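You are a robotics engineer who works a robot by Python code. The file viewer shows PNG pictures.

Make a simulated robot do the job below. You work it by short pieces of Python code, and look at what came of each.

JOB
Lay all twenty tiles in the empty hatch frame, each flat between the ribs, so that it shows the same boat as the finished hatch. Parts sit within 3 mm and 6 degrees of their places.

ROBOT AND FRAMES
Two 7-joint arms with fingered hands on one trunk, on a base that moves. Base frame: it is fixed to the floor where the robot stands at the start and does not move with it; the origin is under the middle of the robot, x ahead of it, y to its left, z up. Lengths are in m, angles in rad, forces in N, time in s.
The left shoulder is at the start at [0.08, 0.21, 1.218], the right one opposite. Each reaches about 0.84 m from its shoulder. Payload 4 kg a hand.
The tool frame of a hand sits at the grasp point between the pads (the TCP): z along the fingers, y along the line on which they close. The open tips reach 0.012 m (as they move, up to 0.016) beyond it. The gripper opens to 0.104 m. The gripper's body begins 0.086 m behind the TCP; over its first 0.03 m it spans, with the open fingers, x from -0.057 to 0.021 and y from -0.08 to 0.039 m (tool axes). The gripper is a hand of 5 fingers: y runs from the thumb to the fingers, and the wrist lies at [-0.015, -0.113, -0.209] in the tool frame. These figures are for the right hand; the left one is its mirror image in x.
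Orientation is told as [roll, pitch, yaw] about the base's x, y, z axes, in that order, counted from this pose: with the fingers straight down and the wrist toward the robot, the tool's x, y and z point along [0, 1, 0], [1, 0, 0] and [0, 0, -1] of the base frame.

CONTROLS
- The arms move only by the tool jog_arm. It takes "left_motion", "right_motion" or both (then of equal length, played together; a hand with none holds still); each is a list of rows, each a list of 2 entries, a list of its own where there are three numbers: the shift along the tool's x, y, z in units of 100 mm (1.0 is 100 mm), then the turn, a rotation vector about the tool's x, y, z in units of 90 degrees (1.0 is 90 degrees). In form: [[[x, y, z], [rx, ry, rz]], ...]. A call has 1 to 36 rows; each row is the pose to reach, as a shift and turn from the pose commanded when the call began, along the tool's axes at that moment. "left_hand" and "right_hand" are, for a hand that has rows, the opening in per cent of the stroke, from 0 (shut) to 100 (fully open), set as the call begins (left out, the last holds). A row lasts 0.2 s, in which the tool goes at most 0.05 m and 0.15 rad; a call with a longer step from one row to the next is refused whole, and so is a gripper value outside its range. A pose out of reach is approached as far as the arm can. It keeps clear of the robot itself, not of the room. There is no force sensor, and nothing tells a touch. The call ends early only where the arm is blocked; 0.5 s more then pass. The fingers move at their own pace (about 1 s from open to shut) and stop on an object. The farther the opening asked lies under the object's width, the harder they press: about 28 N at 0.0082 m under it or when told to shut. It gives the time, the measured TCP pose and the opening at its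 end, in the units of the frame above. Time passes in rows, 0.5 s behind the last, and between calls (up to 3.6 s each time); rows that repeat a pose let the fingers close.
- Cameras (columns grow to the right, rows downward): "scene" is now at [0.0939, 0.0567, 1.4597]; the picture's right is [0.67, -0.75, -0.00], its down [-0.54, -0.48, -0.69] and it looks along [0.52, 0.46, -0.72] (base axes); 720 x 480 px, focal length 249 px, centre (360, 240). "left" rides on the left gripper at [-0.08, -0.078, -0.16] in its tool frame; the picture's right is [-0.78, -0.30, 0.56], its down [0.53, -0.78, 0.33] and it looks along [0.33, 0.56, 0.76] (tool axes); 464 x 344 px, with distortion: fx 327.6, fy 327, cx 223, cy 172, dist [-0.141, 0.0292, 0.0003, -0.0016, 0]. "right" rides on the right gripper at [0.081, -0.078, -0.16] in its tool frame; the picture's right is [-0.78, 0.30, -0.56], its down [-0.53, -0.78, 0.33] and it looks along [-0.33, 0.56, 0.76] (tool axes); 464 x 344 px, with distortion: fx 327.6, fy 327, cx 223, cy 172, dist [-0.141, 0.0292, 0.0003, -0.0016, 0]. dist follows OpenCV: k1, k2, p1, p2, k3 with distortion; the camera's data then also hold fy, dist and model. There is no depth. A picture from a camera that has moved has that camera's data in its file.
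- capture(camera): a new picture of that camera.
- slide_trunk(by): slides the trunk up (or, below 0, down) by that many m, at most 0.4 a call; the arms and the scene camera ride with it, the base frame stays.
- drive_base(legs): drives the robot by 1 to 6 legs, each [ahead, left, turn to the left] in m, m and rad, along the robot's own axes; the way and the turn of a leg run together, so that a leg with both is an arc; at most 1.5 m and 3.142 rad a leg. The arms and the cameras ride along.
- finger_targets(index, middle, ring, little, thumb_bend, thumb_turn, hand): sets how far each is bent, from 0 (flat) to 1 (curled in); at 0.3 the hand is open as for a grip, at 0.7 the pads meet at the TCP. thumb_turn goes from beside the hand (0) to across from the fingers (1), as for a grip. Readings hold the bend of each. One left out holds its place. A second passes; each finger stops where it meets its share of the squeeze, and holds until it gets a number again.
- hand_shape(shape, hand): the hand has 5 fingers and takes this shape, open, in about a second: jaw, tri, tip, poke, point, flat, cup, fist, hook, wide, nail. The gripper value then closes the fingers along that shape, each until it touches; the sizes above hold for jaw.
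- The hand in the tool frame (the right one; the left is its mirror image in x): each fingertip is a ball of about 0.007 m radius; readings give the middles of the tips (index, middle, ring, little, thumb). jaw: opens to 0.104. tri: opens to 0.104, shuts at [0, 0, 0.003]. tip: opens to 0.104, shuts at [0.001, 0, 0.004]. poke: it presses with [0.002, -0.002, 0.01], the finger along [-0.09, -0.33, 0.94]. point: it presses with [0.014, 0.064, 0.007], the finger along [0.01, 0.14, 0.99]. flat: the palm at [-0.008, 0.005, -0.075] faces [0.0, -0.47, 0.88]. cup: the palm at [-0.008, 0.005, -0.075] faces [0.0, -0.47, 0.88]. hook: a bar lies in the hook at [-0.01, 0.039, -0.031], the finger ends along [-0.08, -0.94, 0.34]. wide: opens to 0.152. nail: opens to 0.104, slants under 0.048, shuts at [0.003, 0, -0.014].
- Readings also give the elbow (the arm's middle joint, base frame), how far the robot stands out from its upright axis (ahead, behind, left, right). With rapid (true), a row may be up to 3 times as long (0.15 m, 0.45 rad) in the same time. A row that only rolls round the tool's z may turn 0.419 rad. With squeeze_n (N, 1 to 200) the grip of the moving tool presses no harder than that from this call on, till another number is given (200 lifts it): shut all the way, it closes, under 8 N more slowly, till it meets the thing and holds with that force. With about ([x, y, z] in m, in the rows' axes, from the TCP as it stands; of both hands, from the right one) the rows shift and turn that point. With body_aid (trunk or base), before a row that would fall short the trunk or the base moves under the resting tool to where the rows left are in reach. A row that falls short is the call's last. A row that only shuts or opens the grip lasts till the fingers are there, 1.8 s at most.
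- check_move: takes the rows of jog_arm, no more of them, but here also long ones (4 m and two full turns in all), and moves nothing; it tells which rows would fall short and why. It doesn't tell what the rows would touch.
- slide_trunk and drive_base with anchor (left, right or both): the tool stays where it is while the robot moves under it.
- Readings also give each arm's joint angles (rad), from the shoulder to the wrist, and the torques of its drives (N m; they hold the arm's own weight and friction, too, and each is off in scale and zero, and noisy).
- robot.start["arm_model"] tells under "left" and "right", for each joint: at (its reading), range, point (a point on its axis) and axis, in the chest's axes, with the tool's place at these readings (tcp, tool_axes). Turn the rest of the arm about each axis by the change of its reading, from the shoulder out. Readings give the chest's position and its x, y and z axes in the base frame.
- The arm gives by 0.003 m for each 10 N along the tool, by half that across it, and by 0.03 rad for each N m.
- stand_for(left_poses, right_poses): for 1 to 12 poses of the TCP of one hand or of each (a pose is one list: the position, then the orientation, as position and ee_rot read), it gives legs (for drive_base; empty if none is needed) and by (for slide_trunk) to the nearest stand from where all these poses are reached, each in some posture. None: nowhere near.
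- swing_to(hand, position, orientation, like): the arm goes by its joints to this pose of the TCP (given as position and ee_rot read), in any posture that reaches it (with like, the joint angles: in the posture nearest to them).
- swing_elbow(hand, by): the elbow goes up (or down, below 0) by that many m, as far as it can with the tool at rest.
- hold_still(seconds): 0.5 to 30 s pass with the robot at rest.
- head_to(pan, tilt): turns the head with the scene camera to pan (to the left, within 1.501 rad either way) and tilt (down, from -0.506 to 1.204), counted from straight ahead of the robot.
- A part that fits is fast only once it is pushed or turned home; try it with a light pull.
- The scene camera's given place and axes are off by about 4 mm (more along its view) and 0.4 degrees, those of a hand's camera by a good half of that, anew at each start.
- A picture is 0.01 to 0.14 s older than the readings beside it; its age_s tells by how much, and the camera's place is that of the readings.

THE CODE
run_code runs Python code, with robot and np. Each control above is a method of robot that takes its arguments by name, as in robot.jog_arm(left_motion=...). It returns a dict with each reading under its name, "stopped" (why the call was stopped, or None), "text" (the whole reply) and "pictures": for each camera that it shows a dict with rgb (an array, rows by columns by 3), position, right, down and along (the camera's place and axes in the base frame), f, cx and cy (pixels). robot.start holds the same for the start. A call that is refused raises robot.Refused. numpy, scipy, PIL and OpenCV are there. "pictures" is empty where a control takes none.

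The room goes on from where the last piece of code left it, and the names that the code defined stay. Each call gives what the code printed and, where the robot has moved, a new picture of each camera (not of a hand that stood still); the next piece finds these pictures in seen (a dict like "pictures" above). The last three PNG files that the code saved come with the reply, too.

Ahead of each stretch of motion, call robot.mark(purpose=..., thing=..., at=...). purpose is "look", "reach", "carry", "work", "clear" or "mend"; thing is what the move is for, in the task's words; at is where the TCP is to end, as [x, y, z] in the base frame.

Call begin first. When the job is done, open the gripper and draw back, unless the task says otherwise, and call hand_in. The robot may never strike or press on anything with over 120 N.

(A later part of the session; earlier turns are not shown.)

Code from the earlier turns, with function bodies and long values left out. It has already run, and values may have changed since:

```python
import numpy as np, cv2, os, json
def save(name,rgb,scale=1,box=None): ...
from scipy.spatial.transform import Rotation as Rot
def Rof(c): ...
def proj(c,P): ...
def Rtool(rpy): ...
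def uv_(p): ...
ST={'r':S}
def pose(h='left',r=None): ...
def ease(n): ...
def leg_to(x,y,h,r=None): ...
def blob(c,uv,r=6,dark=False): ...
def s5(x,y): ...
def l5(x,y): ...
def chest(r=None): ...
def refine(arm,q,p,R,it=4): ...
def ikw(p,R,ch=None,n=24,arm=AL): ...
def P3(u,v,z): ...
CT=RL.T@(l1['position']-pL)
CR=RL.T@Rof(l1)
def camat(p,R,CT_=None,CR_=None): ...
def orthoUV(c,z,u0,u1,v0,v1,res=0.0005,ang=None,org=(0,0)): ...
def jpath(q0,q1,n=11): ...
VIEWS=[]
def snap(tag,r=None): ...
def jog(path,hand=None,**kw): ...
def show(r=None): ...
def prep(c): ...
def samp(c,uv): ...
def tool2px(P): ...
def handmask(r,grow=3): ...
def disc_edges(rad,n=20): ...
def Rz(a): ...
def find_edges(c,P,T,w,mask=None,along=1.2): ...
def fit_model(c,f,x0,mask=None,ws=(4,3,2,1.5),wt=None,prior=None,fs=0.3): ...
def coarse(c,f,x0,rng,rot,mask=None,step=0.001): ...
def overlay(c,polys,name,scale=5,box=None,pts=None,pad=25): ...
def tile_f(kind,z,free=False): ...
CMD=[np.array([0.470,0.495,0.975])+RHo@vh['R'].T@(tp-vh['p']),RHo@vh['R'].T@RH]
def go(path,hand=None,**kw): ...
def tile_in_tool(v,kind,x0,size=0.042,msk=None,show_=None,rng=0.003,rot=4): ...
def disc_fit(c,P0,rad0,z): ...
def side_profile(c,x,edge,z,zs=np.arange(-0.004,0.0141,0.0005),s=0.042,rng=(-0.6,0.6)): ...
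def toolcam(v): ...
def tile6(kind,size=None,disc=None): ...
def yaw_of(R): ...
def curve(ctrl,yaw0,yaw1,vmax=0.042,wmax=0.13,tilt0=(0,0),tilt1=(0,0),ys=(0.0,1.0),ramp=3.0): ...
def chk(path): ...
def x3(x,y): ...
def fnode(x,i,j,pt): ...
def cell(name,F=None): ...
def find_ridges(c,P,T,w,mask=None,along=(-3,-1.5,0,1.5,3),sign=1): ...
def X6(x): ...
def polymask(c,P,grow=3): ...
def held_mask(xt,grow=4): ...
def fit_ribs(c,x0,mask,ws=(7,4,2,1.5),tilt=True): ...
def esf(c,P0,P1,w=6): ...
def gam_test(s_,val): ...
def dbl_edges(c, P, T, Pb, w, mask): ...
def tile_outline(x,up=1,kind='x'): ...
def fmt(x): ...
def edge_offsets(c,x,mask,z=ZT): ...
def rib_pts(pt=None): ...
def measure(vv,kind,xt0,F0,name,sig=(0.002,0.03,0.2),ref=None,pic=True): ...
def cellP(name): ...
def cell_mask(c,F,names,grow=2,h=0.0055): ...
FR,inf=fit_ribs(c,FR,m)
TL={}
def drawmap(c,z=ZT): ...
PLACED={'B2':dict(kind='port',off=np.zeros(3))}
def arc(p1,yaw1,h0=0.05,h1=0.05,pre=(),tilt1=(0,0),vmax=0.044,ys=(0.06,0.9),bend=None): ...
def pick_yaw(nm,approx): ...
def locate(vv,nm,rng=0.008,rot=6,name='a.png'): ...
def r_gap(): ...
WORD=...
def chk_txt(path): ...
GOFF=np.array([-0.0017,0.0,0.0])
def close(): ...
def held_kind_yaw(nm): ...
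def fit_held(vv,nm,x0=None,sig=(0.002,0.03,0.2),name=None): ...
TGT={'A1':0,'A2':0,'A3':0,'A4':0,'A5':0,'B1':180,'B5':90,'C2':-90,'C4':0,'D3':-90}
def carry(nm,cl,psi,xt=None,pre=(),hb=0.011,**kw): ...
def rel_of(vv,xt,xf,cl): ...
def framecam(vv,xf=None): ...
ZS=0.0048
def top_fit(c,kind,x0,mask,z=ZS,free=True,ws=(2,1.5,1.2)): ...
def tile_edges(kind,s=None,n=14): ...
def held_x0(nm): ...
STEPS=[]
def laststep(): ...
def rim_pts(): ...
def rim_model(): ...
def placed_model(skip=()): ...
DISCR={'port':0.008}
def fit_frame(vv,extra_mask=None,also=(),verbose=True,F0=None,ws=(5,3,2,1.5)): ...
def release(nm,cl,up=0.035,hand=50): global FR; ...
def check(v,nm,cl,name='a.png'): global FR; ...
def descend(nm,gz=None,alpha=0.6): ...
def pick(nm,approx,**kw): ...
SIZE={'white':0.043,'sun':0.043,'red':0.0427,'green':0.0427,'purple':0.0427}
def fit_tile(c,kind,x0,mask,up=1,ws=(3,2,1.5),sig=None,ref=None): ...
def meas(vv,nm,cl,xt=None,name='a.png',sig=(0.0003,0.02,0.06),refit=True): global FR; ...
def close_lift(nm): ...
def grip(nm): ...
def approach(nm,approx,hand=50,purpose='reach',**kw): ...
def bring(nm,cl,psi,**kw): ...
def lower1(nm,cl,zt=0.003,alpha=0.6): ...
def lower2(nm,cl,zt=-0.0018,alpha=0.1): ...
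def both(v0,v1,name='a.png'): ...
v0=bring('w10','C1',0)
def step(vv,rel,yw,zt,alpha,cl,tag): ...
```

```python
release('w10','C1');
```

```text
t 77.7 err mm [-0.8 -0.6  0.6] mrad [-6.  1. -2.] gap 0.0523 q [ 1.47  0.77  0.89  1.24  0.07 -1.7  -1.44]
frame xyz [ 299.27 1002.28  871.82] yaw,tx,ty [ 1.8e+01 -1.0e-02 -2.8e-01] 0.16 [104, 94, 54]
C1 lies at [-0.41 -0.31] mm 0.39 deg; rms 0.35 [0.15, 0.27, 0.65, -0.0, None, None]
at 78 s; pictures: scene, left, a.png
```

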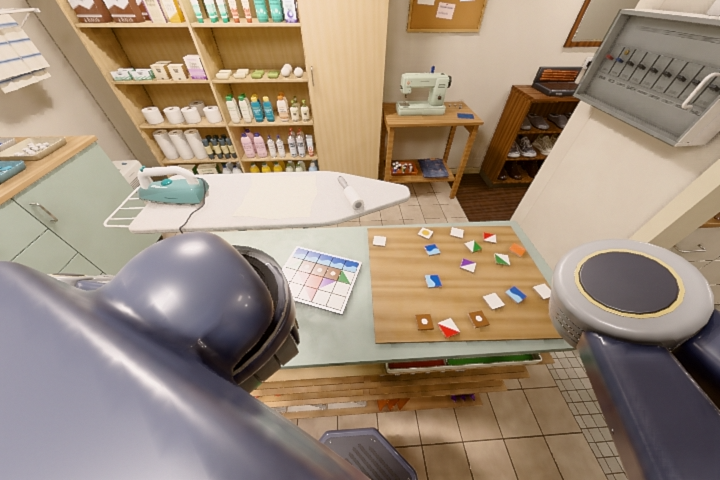

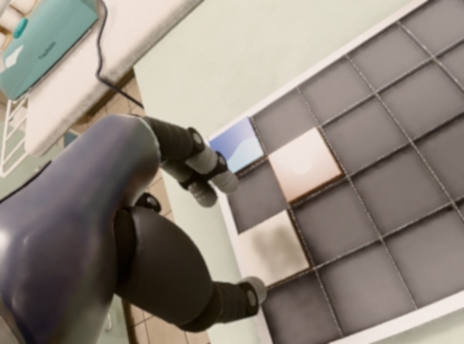

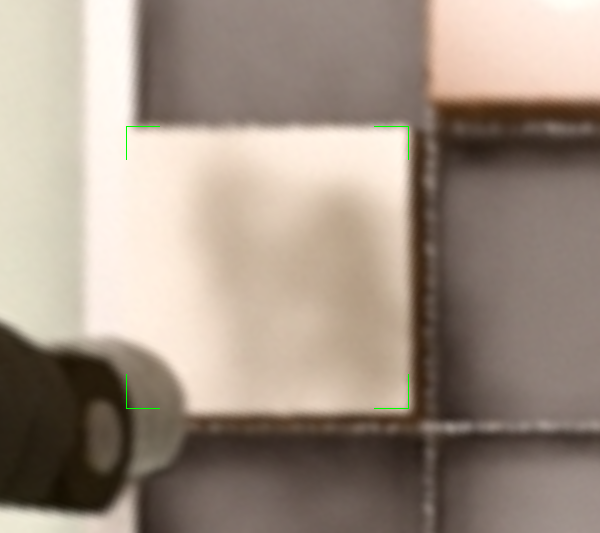

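```python
def placed_model(skip=()):
    P=[];T=[];Wt=[]
    for cl,t in PLACED.items():
        if cl in skip: continue
        k=t['kind'];p,tt,I=tile_edges(k,SIZE.get(k,0.0424)+0.0002,7);w=np.where(I<4,0.35,0.8)
        if k in DISCR:
            a,b,d=disc_edges(DISCR[k],16);p=np.vstack([p,a]);tt=np.vstack([tt,b]);w=np.r_[w,np.full(16,0.8)]
        R=Rz(t['off'][2]+np.radians(TGT.get(cl,0)));P.append(p@R.T+cellP(cl)+[t['off'][0],t['off'][1],ZS]);T.append(tt@R.T);Wt.append(w)
    return (np.vstack(P),np.vstack(T),np.concatenate(Wt)) if P else (np.zeros((0,3)),np.zeros((0,3)),np.zeros(0))
def seat_fit(c,k,cl,m,x0=(0,0,0)):
    a=np.radians(TGT.get(cl,0));C=cellP(cl);P,T,I=tile_edges(k,SIZE.get(k,0.0424)+0.0002)
    if k in DISCR:
        p,t,d=disc_edges(DISCR[k],24);P=np.vstack([P,p]);T=np.vstack([T,t]);I=np.r_[I,d]
    f=lambda x:(P@Rz(x[2]).T+[x[0],x[1],ZS],T@Rz(x[2]).T)
    x,it=fit_model(c,f,[C[0]+x0[0],C[1]+x0[1],a+x0[2]],m,ws=(2.5,1.5,1.2));off=np.array([x[0]-C[0],x[1]-C[1],x[2]-a])
    it['per']=[round(float(np.median(it['res'][(I==j)&(it['W']>0)])),2) if ((I==j)&(it['W']>0)).any() else None for j in range(6)]
    return off,it
def seat_pic(c,cl,res=0.00017):
    C=cellP(cl);o=orthoUV(c,ZS,-0.04,0.04,-0.045,0.04,res,0,C[:2]).copy();px=lambda a,b:(int(round((0.04-b)/res)),int(round((0.04-a)/res)))
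    for sa in (-1,1):
        for sb in (-1,1):
            h=0.02125;cv2.line(o,px(sa*h,sb*h),px(sa*(h-0.005),sb*h),(0,255,0),1);cv2.line(o,px(sa*h,sb*h),px(sa*h,sb*(h-0.005)),(0,255,0),1)
    return o
def check(v,nm,cl,name='a.png'):
    global FR
    k=TL[nm]['kind'];xf,inf=fit_frame(v,also=[cl]);FR=xf.copy();c=framecam(v)
    off,it=seat_fit(c,k,cl,handmask(v['r'],1))
    print(cl,'lies at',np.round(off[:2]*1000,2),'mm',round(np.degrees(off[2]),2),'deg; rms',round(it['rms'],2),it['per'])
    PLACED[cl]=dict(kind=k,off=off,nm=nm)
    if name: save(name,seat_pic(c,cl))
    return off
PLACED['C1']['off']=check(VIEWS[-1],'w10','C1',None)
def rm(*names):
    for n in names:
        if os.path.exists(n): os.remove(n)
def lay(nm,cl,psi,auto=True,**kw):
    v0=bring(nm,cl,psi,**kw)
    if not(v0 and ST['it']['rms']<0.42 and np.abs(ST['rel'][:2]).max()<0.007 and ST['finf']['rms']<0.35): print('look first');return False
    return seat(nm,cl,auto)
def seat(nm,cl,auto=True):
    v0=VIEWS[-1];v1=lower1(nm,cl)
    if np.abs(ST['rel'][:2]).max()>0.0025 or ST['finf']['rms']>0.35: both(v0,v1,'b.png');print('look first');return False
    v2=lower2(nm,cl);both(v0,v2,'b.png');rm('a.png')
    if not auto or np.abs(ST['rel'][:2]).max()>0.0013 or ST['rel'][2]>-0.0006 or abs(ST['yw'])>0.02: print('look before letting go');return False
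    release(nm,cl);return True
if pick('w1',-12): lay('w1','D2',0)
```

```text
frame xyz [ 299.27 1002.28  871.82] yaw,tx,ty [ 1.8e+01 -1.0e-02 -2.8e-01] 0.16 [104, 94, 54]
C1 lies at [-0.58 -0.01] mm 0.46 deg; rms 0.09 [-0.04, -0.47, -0.05, -0.01, None, None]
t 81.8 err mm [-1.  -2.1  1.1] mrad [ 3.  2. -1.] gap 0.0523 q [-0.01  0.67  0.6   1.21 -0.37 -1.12  0.  ]
w1 at [0.6941 0.6033] shift mm [0.3 2.2] deg -0.3 rms 0.18 67 [-0.0, -0.04, 0.01, -0.03, None, None, 'size', np.float64(42.99)]
t 82.6 err mm [-0.2 -1.6 -0.7] mrad [2. 2. 5.] gap 0.0523 q [ 0.    0.64  0.61  1.16 -0.36 -1.06  0.01]
tile in tool [-2.7  0.5  6.6] dyaw -0.1 0.21
t 83.9 err mm [-0.8 -0.6  1.4] mrad [2. 0. 3.] gap 0.0364 q [ 0.    0.64  0.61  1.16 -0.36 -1.06  0.01]
t 85.6 err mm [-0.9  0.5 -0.5] mrad [3. 0. 3.] gap 0.0304 q [ 0.01  0.66  0.6   1.2  -0.36 -1.11 -0.  ]
gap 0.0364 -> 0.0304 [[-0.0086, 0.0199, 0.0035], [0.0082, 0.0229, 0.0041], [0.0003, -0.0212, 0.0019]]
held xyz [-1.26 -2.37 10.46] yaw,tx,ty [1.77 0.55 0.62] 0.25 48 [-0.08, 0.01, 0.08, 0.0, None, None, 'size', np.float64(42.93)]
t 89.4 err mm [-1.2  2.   0.4] mrad [-2.  3. -3.] gap 0.0303 q [ 1.4   0.59  0.98  1.45  0.17 -1.79 -1.52]
held xyz [-1.42 -2.32 10.44] yaw,tx,ty [1.61 0.7  0.67] 0.22 48 [-0.04, -0.12, 0.05, 0.15, None, None, 'size', np.float64(42.88)]
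frame xyz [ 298.86 1003.6   872.32] yaw,tx,ty [18.03  0.04 -0.19] 0.18 [137, 112, 42]
bottom centre rel. D2 [-0.63  0.86 11.2 ] yaw -0.04 normal lean deg [ 1.1 -0.6]
t 90.3 err mm [-1.  -0.1  0.6] mrad [-0.  3. -1.] gap 0.0303 q [ 1.39  0.57  0.99  1.44  0.18 -1.77 -1.52]
frame xyz [ 299.7  1002.3   872.05] yaw,tx,ty [17.91 -0.11 -0.24] 0.17 [129, 102, 39]
bottom centre rel. D2 [-1.22  0.69  3.81] yaw 0.19 normal lean deg [ 1.1 -0.9]
step cmd [ 0.3  0.5 -8. ] done [-0.6 -0.2 -7.4] err before [-0.6  2.3  0.4]
t 91.2 err mm [-0.2  0.3  1.2] mrad [ 1.  1. -1.] gap 0.0298 q [ 1.38  0.57  0.99  1.43  0.18 -1.75 -1.52]
frame xyz [ 297.79 1003.3   871.1 ] yaw,tx,ty [ 1.797e+01  1.000e-02 -1.100e-01] 0.15 [126, 102, 36]
bottom centre rel. D2 [ 2.39 -1.33 -0.39] yaw 0.14 normal lean deg [ 0.9 -0.7]
step cmd [ 1.1 -0.7 -5.5] done [ 3.5 -2.  -4.2] err before [-1.   0.2  0.6]
[[-0.0086, 0.0199, 0.0035], [0.0082, 0.0229, 0.0041], [0.0003, -0.0212, 0.0019]]
look before letting go
at 91 s; pictures: scene, left, b.png
```

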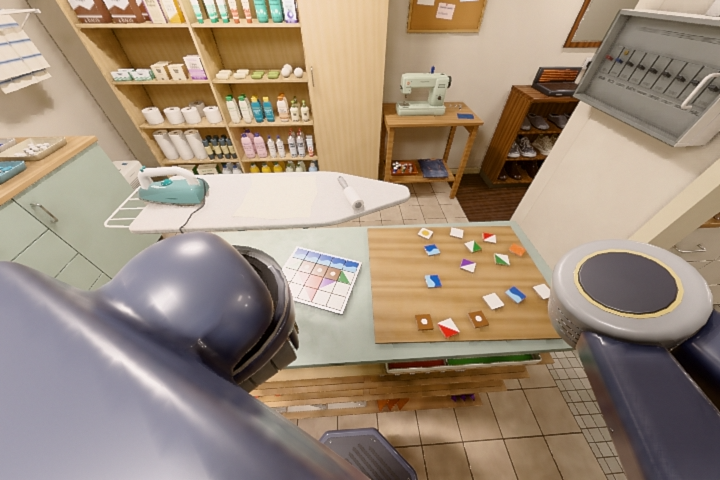

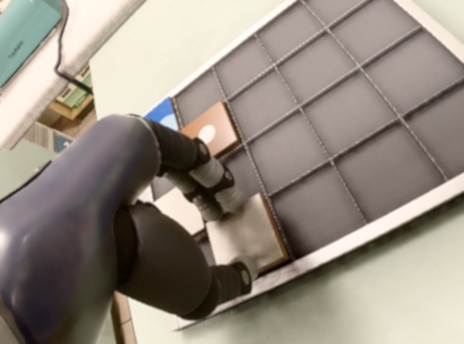

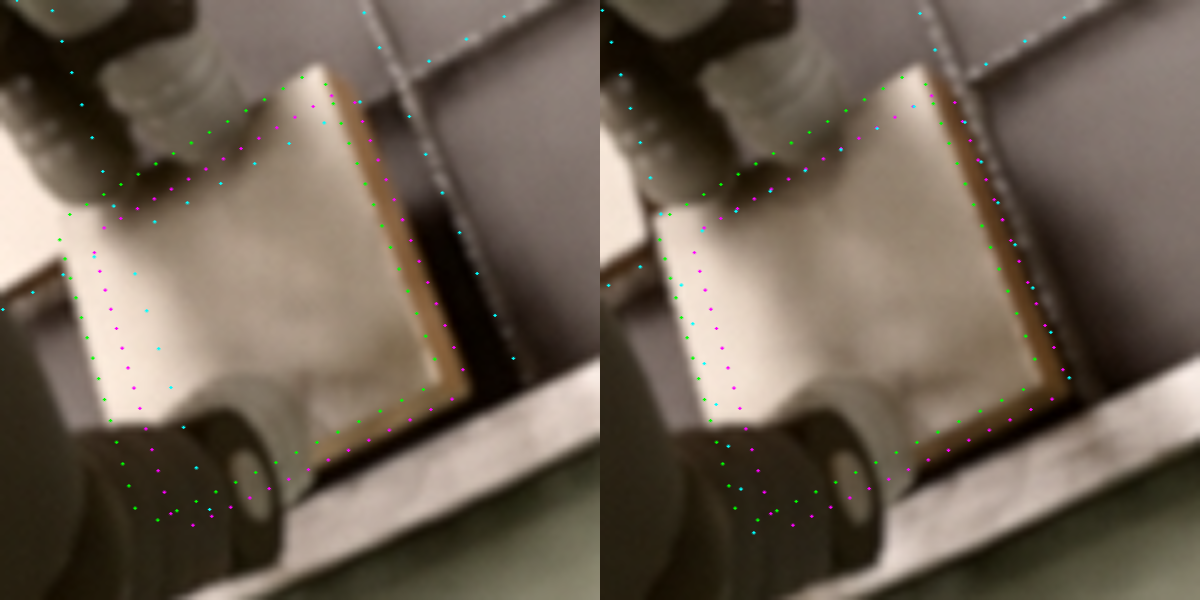

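```python
def nudge(nm,cl,d,rows=1,tag='adj'):
    vv=VIEWS[-1];Rf,tf=X6(vv['xf']);c0=CMD[0].copy();tg=c0+Rf@np.array(d)
    go([(c0+(tg-c0)*(k+1)/rows,CMD[1]) for k in range(rows)]);v=snap(tag+cl);STEPS.append(dict(v0=vv,v1=v,dc=tg-c0,err0=vv['p']-c0,err1=v['p']-CMD[0],cl=cl))
    _,ST['rel'],ST['yw']=meas(v,nm,cl,ST['xt'],refit=False,name='a.png');laststep();return v
v=nudge('w1','D2',[-0.0015,0.0008,0.0012],rows=2)
```

```text
t 91.9 err mm [-1.2  0.1 -0.3] mrad [-1.  3. -1.] gap 0.0298 q [ 1.39  0.57  0.99  1.43  0.18 -1.76 -1.52]
frame xyz [ 297.57 1003.31  871.03] yaw,tx,ty [17.98 -0.04 -0.12] 0.16 [125, 97, 37]
bottom centre rel. D2 [ 0.03 -0.49 -0.58] yaw 0.13 normal lean deg [ 1.  -0.7]
step cmd [-1.5  0.8  1.2] done [-2.3  0.8 -0.2] err before [-0.1  0.4  1.2]
at 92 s; pictures: scene, a.png
```

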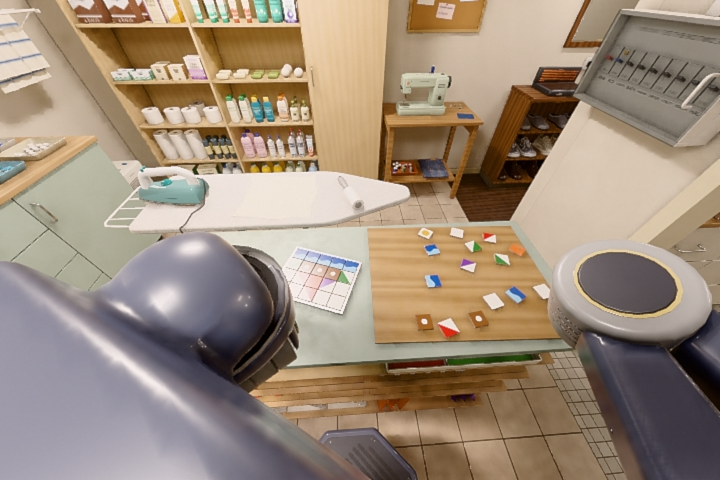

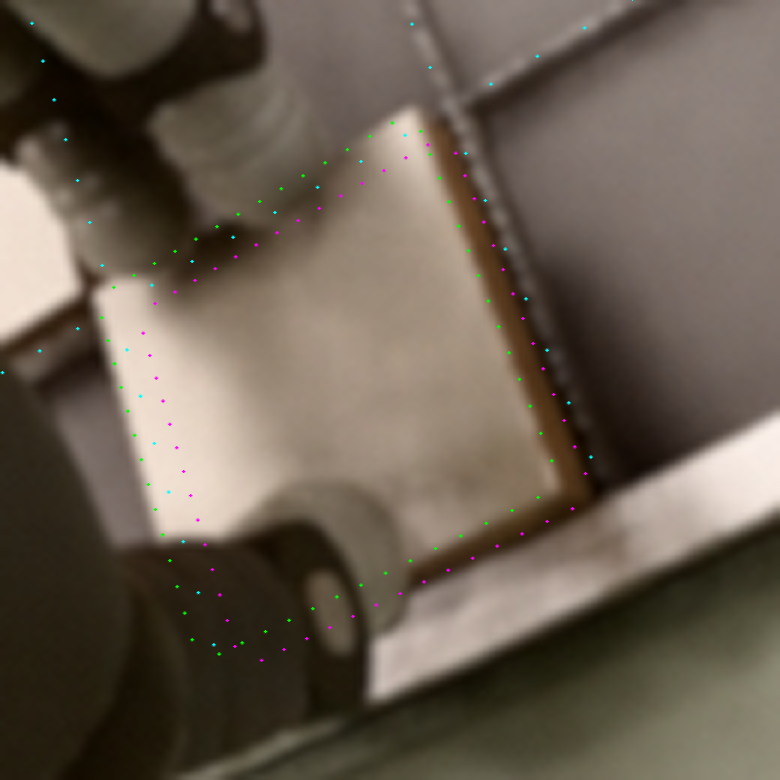

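```python
v=nudge('w1','D2',[0.0001,0.0001,-0.0013])
if np.abs(ST['rel'][:2]).max()<0.0013 and ST['rel'][2]<-0.001: release('w1','D2')
```

```text
t 92.2 err mm [-1.2  0.2  1.4] mrad [-1.  3. -1.] gap 0.0298 q [ 1.39  0.57  0.99  1.43  0.18 -1.76 -1.52]
frame xyz [ 297.75 1003.22  871.19] yaw,tx,ty [17.96 -0.05 -0.12] 0.17 [124, 96, 37]
bottom centre rel. D2 [ 0.03 -0.2  -0.33] yaw 0.14 normal lean deg [ 1.  -0.7]
step cmd [ 0.1  0.1 -1.3] done [0.  0.3 0.2] err before [-1.1  0.5 -0.3]
at 92 s; pictures: scene, a.png
```

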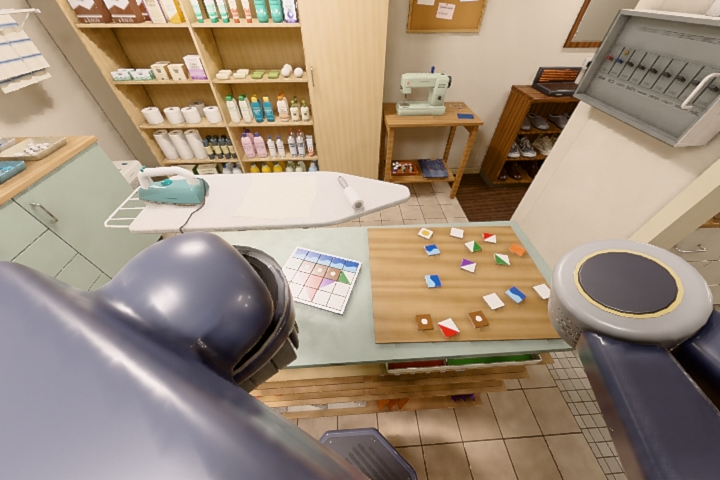

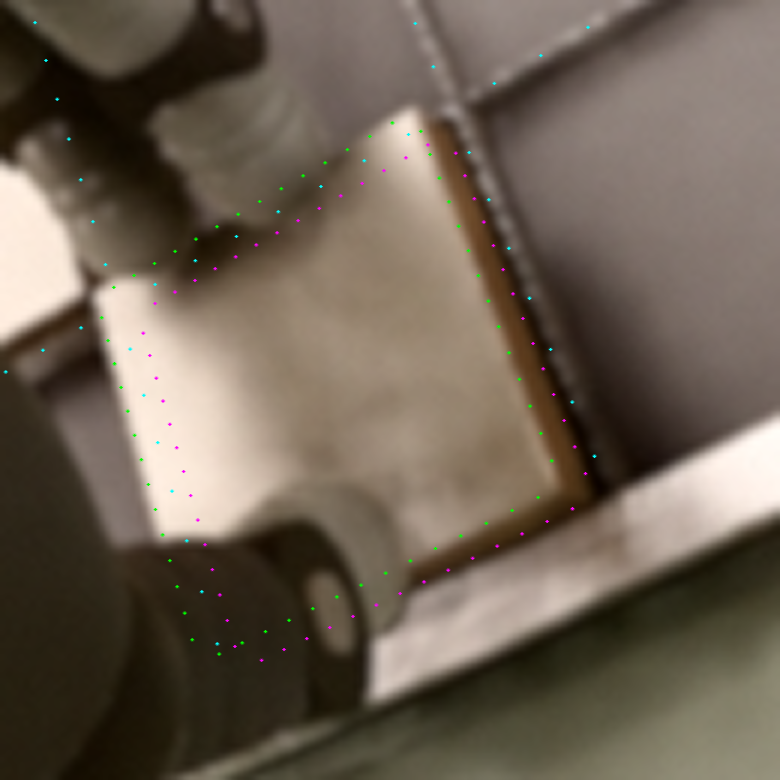

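```python
def gap_profile(vv,cl,side,rng):
    c=framecam(vv);C=cellP(cl);s=np.arange(0.014,0.0275,0.0005);out=[]
    for q in s:
        t=np.linspace(*rng,9);P=np.c_[np.full(9,-q),t,0*t] if side=='near' else np.c_[t,np.full(9,-q),0*t]
        out.append(samp(c,proj(c,P+C)).mean())
    return ' '.join(f'{int(o):3d}' for o in out)
print('mm      ',' '.join(f'{q*1000:3.0f}' if i%2==0 else '   ' for i,q in enumerate(np.arange(0.014,0.0275,0.0005))))
for vv in VIEWS[-5:]:
    rel,yw=rel_of(vv,ST['xt'],vv['xf'],'D2')
    print('near    ',gap_profile(vv,'D2','near',(-0.018,-0.008)));print('right   ',gap_profile(vv,'D2','right',(-0.012,0.012)))
print('empty D3 near',gap_profile(VIEWS[-1],'D4','near',(-0.015,0.015)))
save('a.png',np.hstack([orthoUV(framecam(vv),0,-0.032,0.032,-0.032,0.02,0.0001,0,cellP('D2')[:2]) for vv in (VIEWS[-3],VIEWS[-1])]))
```

```text
mm        14      15      16      17      18      19      20      21      22      23      24      25      26      27
bottom centre rel. D2 [-0.63  0.86 11.2 ] yaw -0.04 normal lean deg [ 1.1 -0.6]
near      90  89  87  81  75  71  70  68  62  48  29  13   6   9  26  62 104 138 156 164 170 178 184 187 188 187 185
right    102  96  92  84  69  51  35  27  25  25  25  26  26  25  25  28  39  54  66  69  63  57  57  62  68  73  76
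bottom centre rel. D2 [-1.22  0.69  3.81] yaw 0.19 normal lean deg [ 1.1 -0.9]
near     118 120 121 121 119 115 106  93  82  76  74  67  50  29  23  47  84 115 131 137 140 144 150 155 158 160 160
right    141 143 145 147 145 135 115  94  79  73  68  57  40  22  10   9  21  39  54  60  56  50  48  49  53  57  61
bottom centre rel. D2 [ 2.39 -1.33 -0.39] yaw 0.14 normal lean deg [ 0.9 -0.7]
near     121 122 122 119 109  92  71  56  48  42  31  18   8   5  13  38  75 111 138 152 159 162 163 165 167 170 171
right    128 129 129 130 132 133 135 137 138 132 116  92  72  62  57  50  43  45  55  60  54  46  40  38  40  42  46
bottom centre rel. D2 [ 0.03 -0.49 -0.58] yaw 0.13 normal lean deg [ 1.  -0.7]
near     110 110 112 113 116 118 119 120 117 108  92  70  53  42  36  37  53  78  99 112 118 123 130 138 147 155 159
right    139 140 142 143 144 146 148 149 144 129 104  78  62  55  49  40  36  46  62  67  59  49  45  47  51  55  59
bottom centre rel. D2 [ 0.03 -0.2  -0.33] yaw 0.14 normal lean deg [ 1.  -0.7]
near     113 114 116 118 120 122 123 121 117 106  88  68  53  43  37  36  53  81 104 117 124 130 138 146 155 162 166
right    132 133 134 135 137 139 142 141 133 114  89  71  62  57  47  35  32  49  68  74  66  55  49  50  55  59  63
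empty D3 near 118 118 118 117 117 116 115 113 112 110 109 109 108 107 109 125 171 221 244 247 247 247 247 247 247 247 246
at 92 s; pictures: a.png
```

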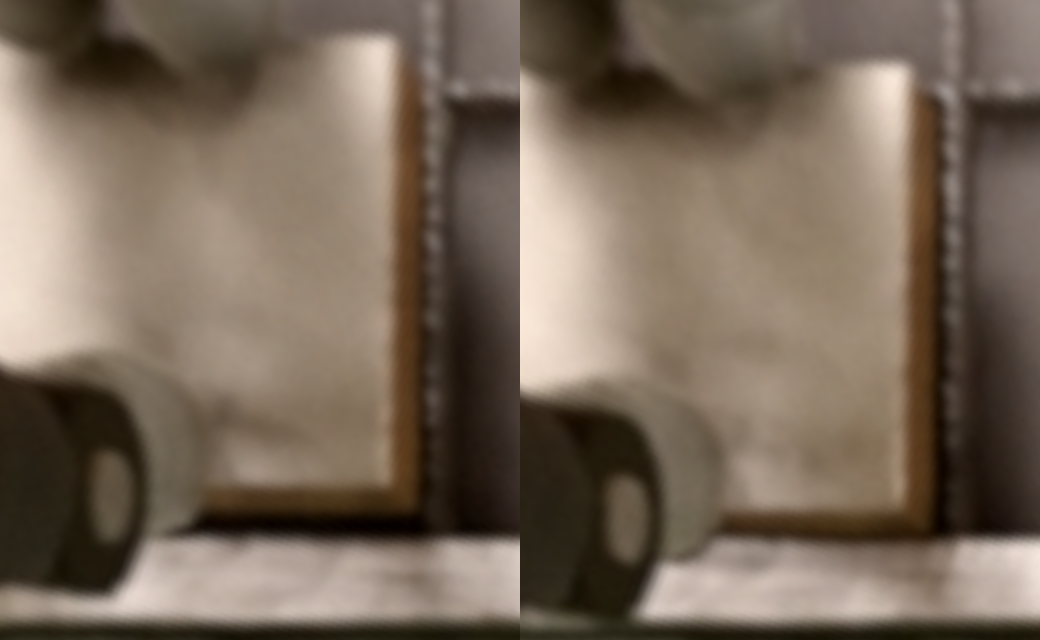

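```python
v=nudge('w1','D2',[0.0003,-0.0001,-0.0015],rows=2)
if np.abs(ST['rel'][:2]).max()<0.0013 and ST['rel'][2]<-0.001: release('w1','D2')
```

```text
t 93.0 err mm [-0.8  0.   0.3] mrad [-1.  3. -1.] gap 0.0298 q [ 1.39  0.57  0.99  1.42  0.18 -1.75 -1.53]
frame xyz [ 299.12 1003.1   871.52] yaw,tx,ty [18.03 -0.03 -0.15] 0.16 [124, 94, 37]
bottom centre rel. D2 [-0.58  0.01 -3.22] yaw 0.08 normal lean deg [ 1.  -0.7]
step cmd [ 0.3 -0.1 -1.5] done [-0.6  0.2 -2.9] err before [-1.1  0.6  1.4]
t 95.3 err mm [-1.3  1.2  1.9] mrad [-1.  3. -3.] gap 0.0518 q [ 1.4   0.61  0.96  1.49  0.16 -1.84 -1.49]
frame xyz [ 298.85 1003.51  870.45] yaw,tx,ty [17.97 -0.07 -0.11] 0.16 [131, 129, 46]
D2 lies at [0.41 0.09] mm 0.23 deg; rms 0.09 [-0.03, 0.07, -0.02, 0.05, None, None]
at 95 s; pictures: scene, left, a.png
```

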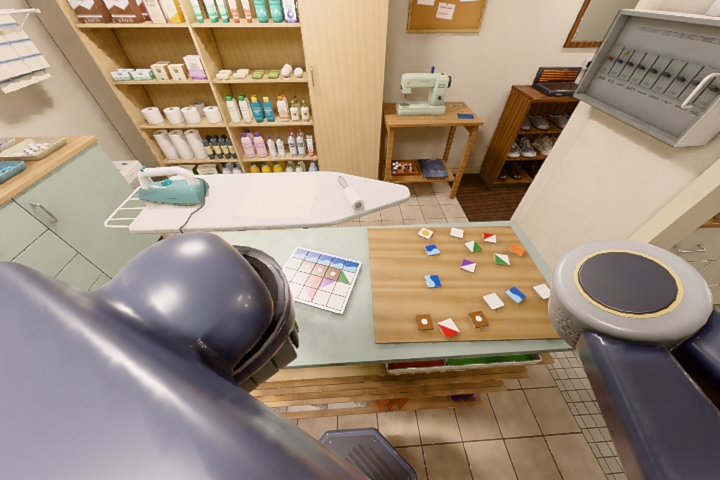

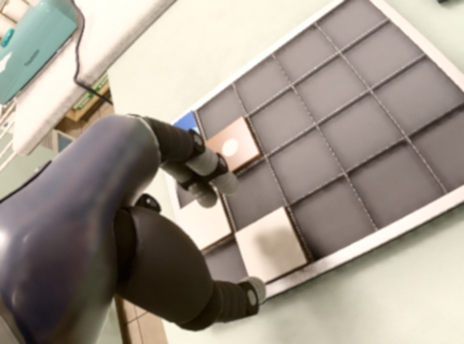

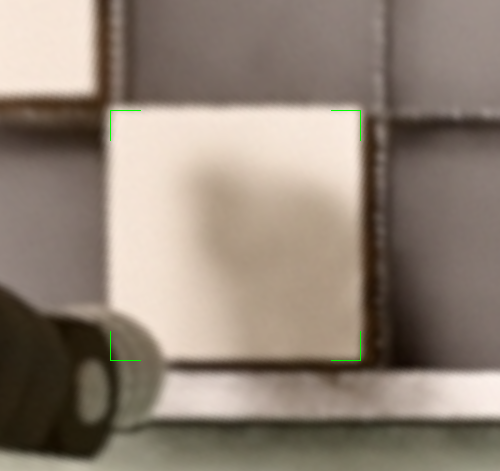

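```python
def lower2(nm,cl,zt=-0.002,alpha=0.0,gain=0.65):
    rel=ST['rel']*[gain,gain,1]
    v=step(VIEWS[-1],rel,ST['yw'],zt,alpha,cl,'in');_,ST['rel'],ST['yw']=meas(v,nm,cl,ST['xt'],refit=False,name='a.png');laststep();print('gap',r_gap(),np.array(ST['r']['left_fingertips'])[[0,1,4]].tolist());return v
if pick('v11',-87): lay('v11','A2',0,auto=False)
```

```text
t 99.6 err mm [0.  0.7 0. ] mrad [0. 2. 1.] gap 0.0518 q [-0.09  0.57  0.34  1.28  0.34 -1.44 -0.95]
v11 at [0.5824 0.3987] shift mm [1.9 2.3] deg -0.0 rms 0.43 69 [0.02, -0.56, -0.13, -0.16, None, None, 'size', np.float64(42.59)]
t 100.6 err mm [-0.6  0.4 -2.4] mrad [1. 5. 1.] gap 0.0518 q [-0.08  0.55  0.34  1.23  0.35 -1.39 -0.98]
tile in tool [-2.7  0.6  5.3] dyaw 0.4 0.4
not centred
at 101 s; pictures: scene, left, a.png
```

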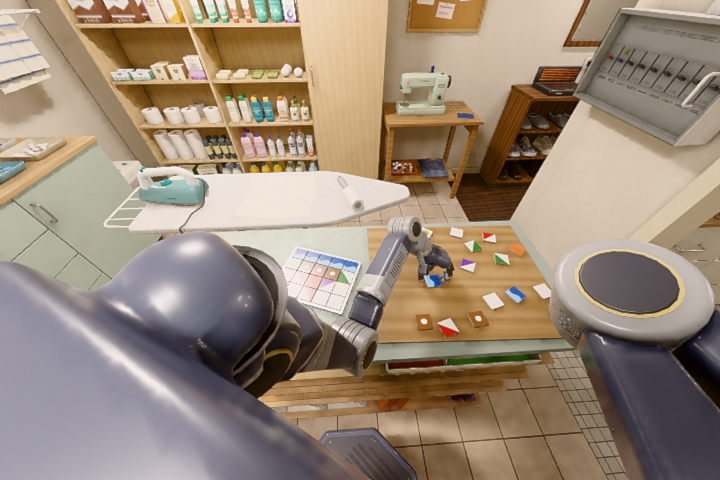

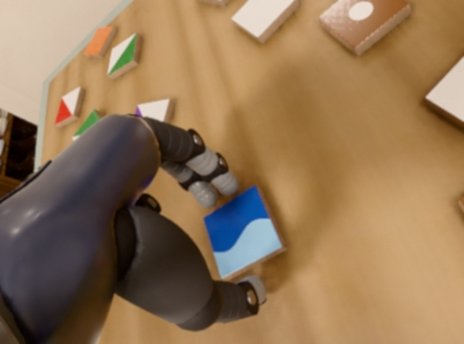

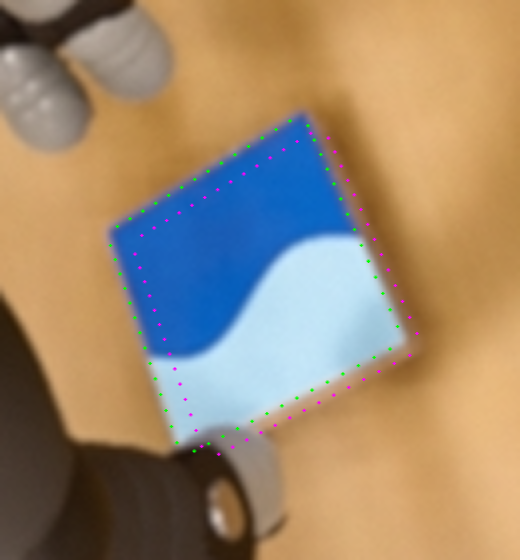

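```python
def close_lift(nm):
    p0,R_=CMD[0].copy(),CMD[1].copy();ez=pose()[0][2]-p0[2]
    r=go([(p0,R_)],hand=0,squeeze_n=6);g0=r_gap()
    if not 0.026<g0<0.042: print('odd gap');return False
    robot.mark(purpose='carry',thing=WORD[TL[nm]['kind']],at=(p0+[0,0,0.02]).tolist())
    dz=(0.001,0.002,0.003,0.004,0.0052,0.0075,0.013,0.02) if g0>0.037 else (0.001,0.002,0.0035,0.006,0.012,0.02) if g0>0.0335 else (0.0015,0.004,0.01,0.02)
    r=go([(p0+[0,0,d],R_) for d in dz]);print('gap',g0,'->',r_gap(),np.array(r['left_fingertips'])[[0,1,4]].tolist())
    if r_gap()<0.024: print('tile lost');return False
    v=snap('lift_'+nm);ST['xt'],it=fit_held(v,nm,sig=(0.0003,0.02,0.06),name='a.png');return True
def grip(nm):
    loc=descend(nm)
    if not(abs(loc[0]-GOFF[0])<0.0028 and abs(loc[1])<0.0035 and 0.0048<loc[2]<0.0092 and TL[nm]['inf2']['rms']<0.6): print('not centred');return False
    return close_lift(nm)
if close_lift('v11'): lay('v11','A2',0,auto=False)
```

```text
t 102.1 err mm [-0.4  0.2  1.9] mrad [1. 0. 3.] gap 0.0306 q [-0.08  0.55  0.34  1.23  0.35 -1.39 -0.98]
t 103.3 err mm [-0.3 -0.5 -0.3] mrad [2. 3. 1.] gap 0.0281 q [-0.08  0.57  0.34  1.27  0.35 -1.44 -0.95]
gap 0.0306 -> 0.0281 [[-0.0089, 0.0184, 0.0034], [0.0086, 0.0219, 0.003], [0.0001, -0.0224, 0.0031]]
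held xyz [-3.59 -4.16 10.55] yaw,tx,ty [1.08 0.39 0.77] 0.17 51 [0.08, -0.05, -0.03, -0.07, None, None, 'size', np.float64(42.4)]
t 107.5 err mm [-1.1  0.4  1.1] mrad [-3.  5. -0.] gap 0.0281 q [ 1.27  0.73  0.85  1.19  0.09 -1.52 -1.29]
held xyz [-3.37 -4.19 10.49] yaw,tx,ty [1.59 0.25 0.46] 0.35 48 [-0.05, -0.22, 0.04, -0.02, None, None, 'size', np.float64(42.33)]
frame xyz [ 299.83 1003.25  871.26] yaw,tx,ty [ 1.794e+01  1.000e-02 -3.200e-01] 0.19 [55, 48, 29]
bottom centre rel. A2 [-1.97  1.57 11.08] yaw -0.51 normal lean deg [ 0.9 -0.5]
t 108.4 err mm [ 0.   0.6 -0.8] mrad [ 1. -4. -0.] gap 0.0281 q [ 1.26  0.71  0.86  1.18  0.1  -1.5  -1.28]
frame xyz [ 299.86 1002.24  870.64] yaw,tx,ty [17.94  0.09 -0.23] 0.16 [45, 48, 29]
bottom centre rel. A2 [1.12 1.27 2.34] yaw 0.0 normal lean deg [ 0.3 -0.4]
step cmd [ 1.4 -1.1 -7.4] done [ 2.8 -0.3 -8.7] err before [-1.   0.7  1.1]
t 109.4 err mm [0.6 2.  2.3] mrad [ 1. -4. -0.] gap 0.028 q [ 1.26  0.71  0.86  1.18  0.11 -1.49 -1.29]
frame xyz [ 299.67 1001.88  870.84] yaw,tx,ty [18.03  0.03 -0.19] 0.16 [45, 47, 30]
bottom centre rel. A2 [1.7  1.79 1.04] yaw -0.08 normal lean deg [ 0.2 -0.5]
step cmd [-0.7 -0.8 -4.3] done [ 0.6  0.5 -1.3] err before [ 0.2  0.6 -0.8]
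gap 0.028 [[-0.0089, 0.0184, 0.0034], [0.0086, 0.0219, 0.003], [0.0001, -0.0224, 0.0031]]
look before letting go
at 109 s; pictures: scene, left, b.png
```

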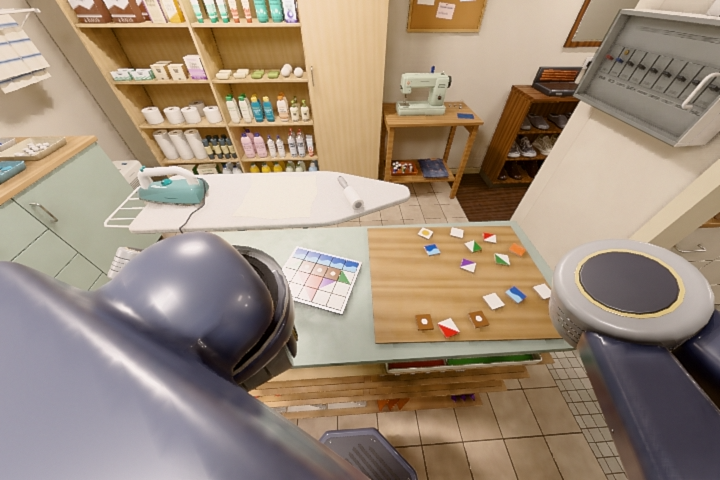

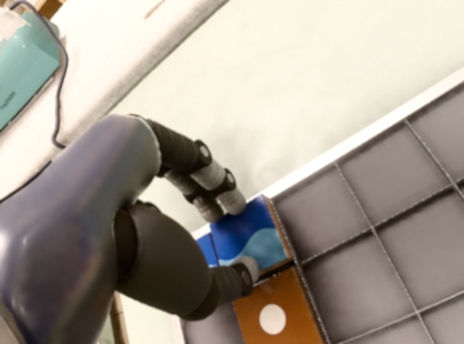

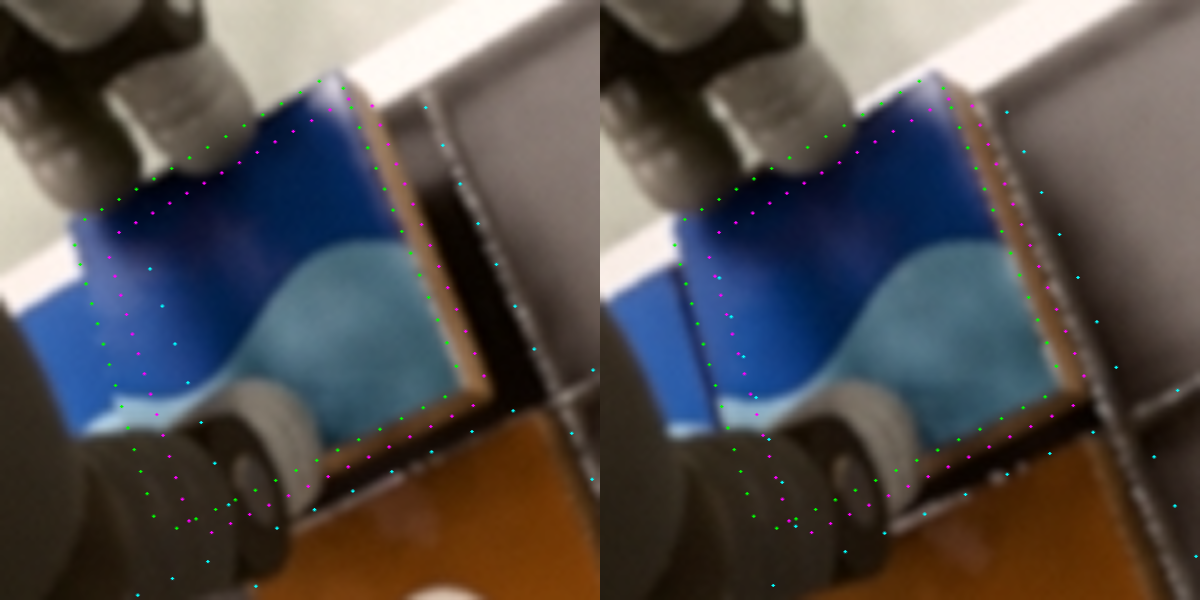

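```python
ims=[]
for vv in VIEWS[-2:]:
    Rf,tf=X6(vv['xf']);ims.append(overlay(vv['c'],[rib_pts()[0]@Rf.T+tf,rim_model()[0]@Rf.T+tf],None,3,box=(190,80,464,344)))
save('a.png',np.hstack(ims))
save('b.png',np.hstack([vv['c']['rgb'][180:344,220:370] for vv in VIEWS[-3:]]),3.5)
```

```text
at 109 s; pictures: a.png, b.png
```

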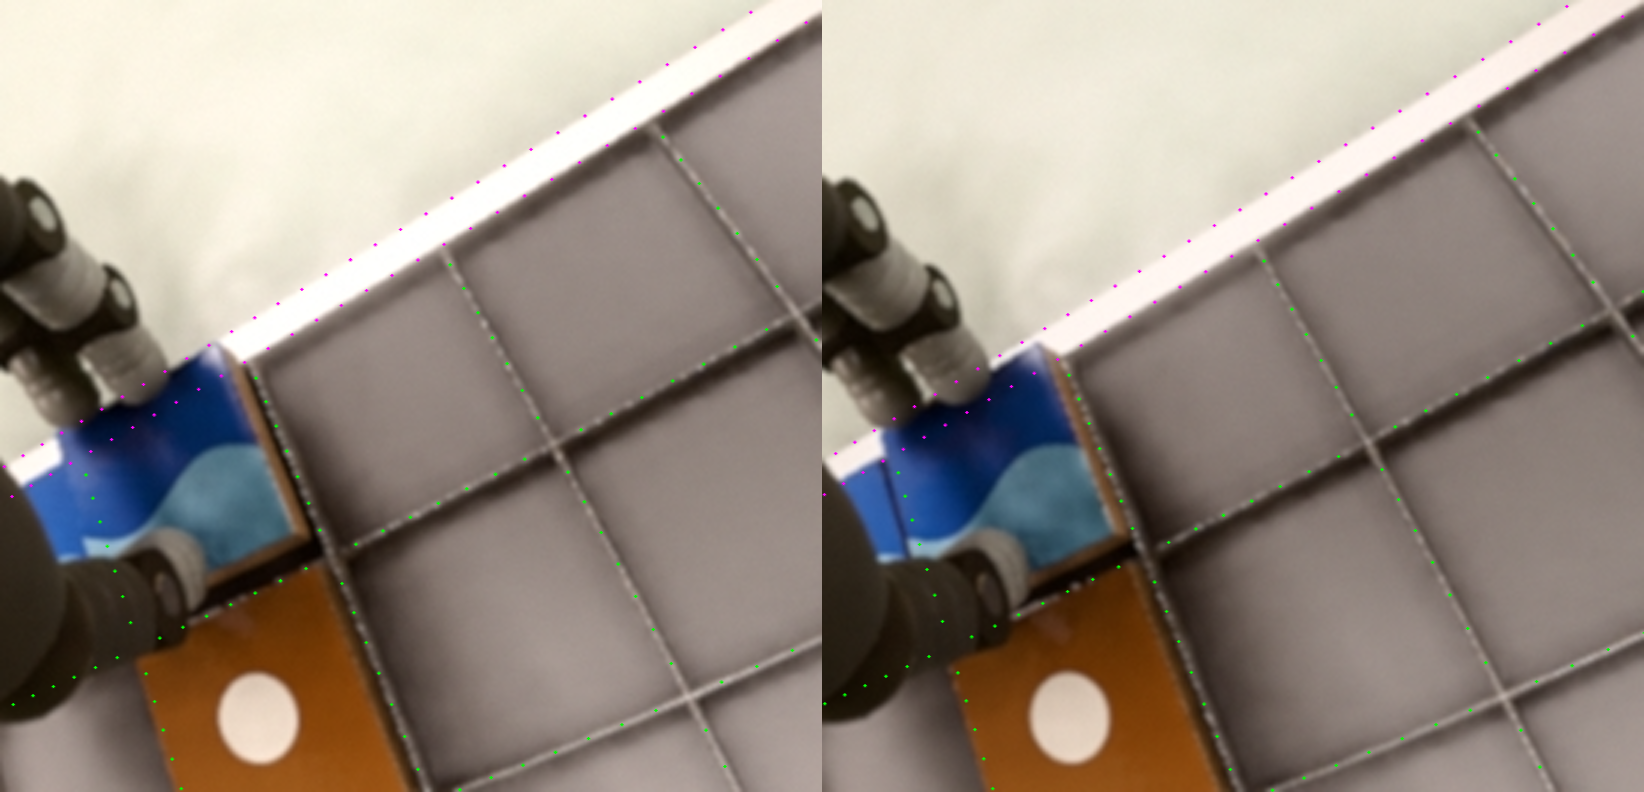

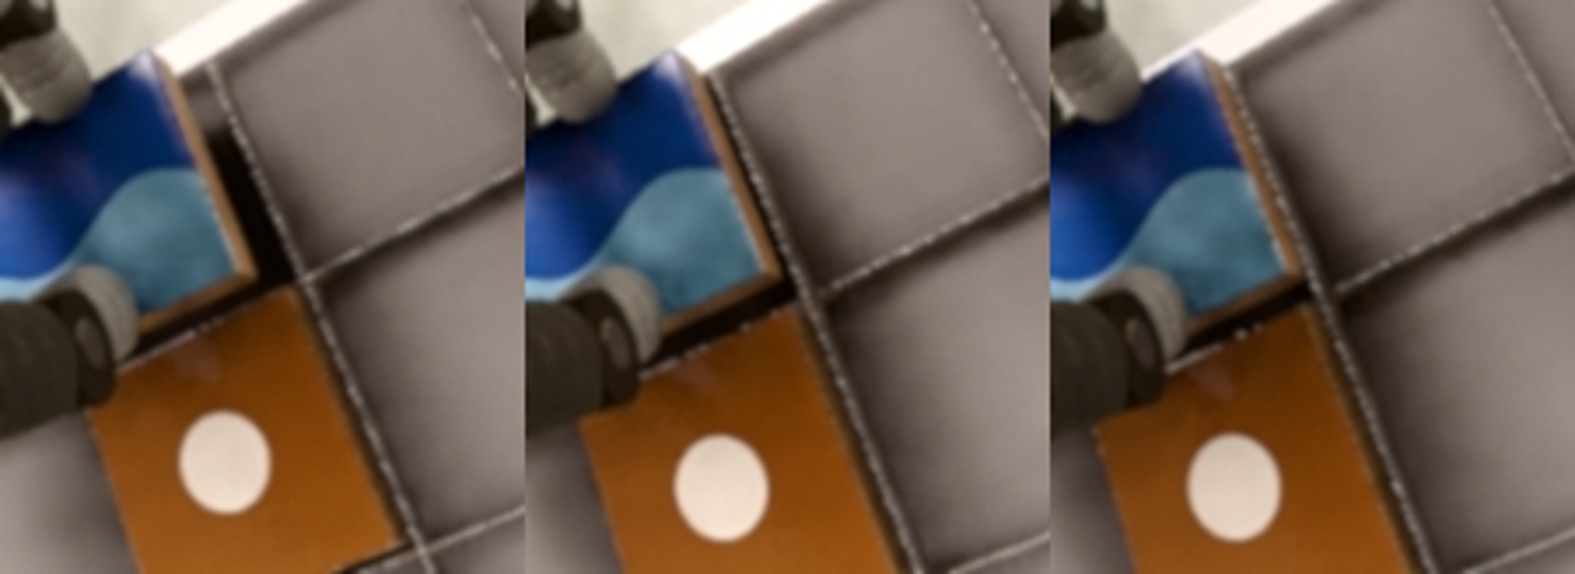

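```python
def pose_of_cam(c):
    R=Rof(c)@CR.T;return np.array(c['position'])-R@CT,R
for q in VIEWS[1:]:
    p,R=pose_of_cam(q['c']);d=(p-q['p'])*1000
    if 'xf' in q: print(q['tag'],np.round(d,1),np.round(Rot.from_matrix(R@q['R'].T).as_rotvec()*1000,1),q['c']['age_s'])
    q['p_read']=q['p'];q['p'],q['R']=p,R
def snap(tag,r=None):
    r=r or ST['r'];rc_=robot.capture(camera='left');c=rc_['pictures']['left'];p,R=pose_of_cam(c)
    v=dict(tag=tag,c=c,p=p,R=R,p_read=pose('left',r)[0],r={k:x for k,x in r.items() if k not in('pictures','text')});VIEWS.append(v);return v
for s in STEPS:
    o=[]
    for q in (s['v0'],s['v1']):
        Rf,tf=X6(q['xf']);o.append(Rf.T@(q['p']-tf))
    print(s['v1']['tag'],'cmd',np.round(Rf.T@s['dc']*1000,1),'done',np.round((o[1]-o[0])*1000,1),'err0',np.round(Rf.T@(s['err0']+s['v0']['p']-s['v0']['p_read'])*1000,1))
for q in VIEWS[-3:]: rel_of(q,ST['xt'],q['xf'],'A2')
c=robot.capture(camera='left');print(c.keys());c=c['pictures']['left'];print(pose_of_cam(c)[0],VIEWS[-1]['p'],np.abs(c['rgb'].astype(int)-VIEWS[-1]['c']['rgb']).mean())
vv=snap('againA2');_,ST['rel'],ST['yw']=meas(vv,'v11','A2',ST['xt'],refit=False,name='a.png')
```

```text
frame_hi [1.6 0.3 0.2] [ 1.4 -2.   4. ] 0.052
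hovB2 [-0.3  1.  -0.4] [ 0.9 -0.1  3.7] 0.042
lowB2 [ 0.2 -0.1  0.8] [ 1.4 -0.7  4.9] 0.029
inB2 [-0.1  0.5  1. ] [ 3.8 -1.5  3.6] 0.031
afterB2 [-0.9  0.6 -1. ] [ 2.6 -0.7  2.8] 0.039
hov_A1 [ 0.3 -1.2  0.1] [ 1.2 -1.4  1.8] 0.049
lowA1 [ 0.2 -1.1 -0.1] [2.8 1.5 1.6] 0.052
inA1 [ 0.  -2.1  0.3] [ 1.8 -0.2 -0.4] 0.055
afterA1 [ 0.7 -0.2  0.6] [ 1.6 -0.5  0. ] 0.029
hov_C1 [ 0.8 -0.2  0. ] [1.8 1.6 5.4] 0.052
lowC1 [-0.4 -0.7  1.1] [ 1.5 -0.   3. ] 0.055
inC1 [0.3 0.5 0.3] [2.2 1.1 2.7] 0.042
afterC1 [ 1.  -0.4  0.7] [ 2.8 -1.2  3.3] 0.033
hov_D2 [-0.3  0.   1.5] [ 1.8 -1.9  3.1] 0.043
lowD2 [ 1.2 -0.5  1.1] [ 0.3 -2.1  1.1] 0.046
inD2 [-0.4  0.3  1.2] [2.4 1.1 2.1] 0.049
adjD2 [-0.2  0.2  0.1] [ 1.5 -0.   2.9] 0.052
adjD2 [-0.2  0.2  0.1] [2.1 0.4 2.5] 0.053
adjD2 [0.8 0.9 0.7] [1.7 0.3 3.6] 0.023
afterD2 [ 0.5 -0.2 -1.4] [ 2.6 -0.3  4.2] 0.047
hov_A2 [0.9 0.5 0.3] [ 2.6 -3.6  2.3] 0.042
lowA2 [ 1.6 -1.5  1.4] [3.4 0.8 2.2] 0.046
inA2 [ 1.  -3.1  0.3] [2.  0.4 3.6] 0.049
lowA1 cmd [-1.1 -2.  -7.5] done [-2.9 -3.8 -7.4] err0 [2.1 1.9 1.1]
inA1 cmd [ 0.3  0.3 -4. ] done [-0.   0.2 -4.5] err0 [ 0.5 -0.2  0.2]
lowC1 cmd [-0.5 -0.8 -9.4] done [ -0.   -1.3 -11.7] err0 [ 0.5 -1.   4.3]
inC1 cmd [-1.6  0.6 -3.8] done [-1.2  1.4 -3.8] err0 [-0.4 -1.2  2.1]
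lowD2 cmd [ 0.3  0.5 -8. ] done [ 0.7 -1.2 -7.8] err0 [-0.8  2.4  1.9]
inD2 cmd [ 1.1 -0.7 -5.5] done [ 2.2 -0.7 -4.1] err0 [ 0.1 -0.6  1.6]
adjD2 cmd [-1.5  0.8  1.2] done [-2.2  0.7 -1.3] err0 [-0.3  0.8  2.4]
adjD2 cmd [ 0.1  0.1 -1.3] done [0.1 0.3 0.2] err0 [-1.3  0.8 -0.2]
adjD2 cmd [ 0.3 -0.1 -1.5] done [ 0.6  0.6 -2.2] err0 [-1.1  0.8  1.5]
lowA2 cmd [ 1.4 -1.1 -7.4] done [ 2.8 -2.4 -7.6] err0 [0.1 1.  1.4]
inA2 cmd [-0.7 -0.8 -4.3] done [-0.5 -0.8 -2.4] err0 [ 1.2 -1.3  0.6]
bottom centre rel. A2 [-0.86  1.81 11.33] yaw -0.37 normal lean deg [ 0.7 -0.6]
bottom centre rel. A2 [ 2.14 -0.62  3.74] yaw 0.13 normal lean deg [ 0.3 -0.6]
bottom centre rel. A2 [ 1.68 -1.44  1.32] yaw 0.13 normal lean deg [ 0.2 -0.6]
dict_keys(['stopped', 'text', 'taken', 'pictures'])
[0.35587121 1.07059181 0.89088686] [0.35587121 1.07059181 0.89088686] 0.8476113505747126
frame xyz [ 299.66 1001.88  870.84] yaw,tx,ty [18.03  0.03 -0.22] 0.16 [45, 47, 30]
bottom centre rel. A2 [ 1.68 -1.44  1.28] yaw 0.13 normal lean deg [ 0.2 -0.6]
at 109 s; pictures: a.png
```

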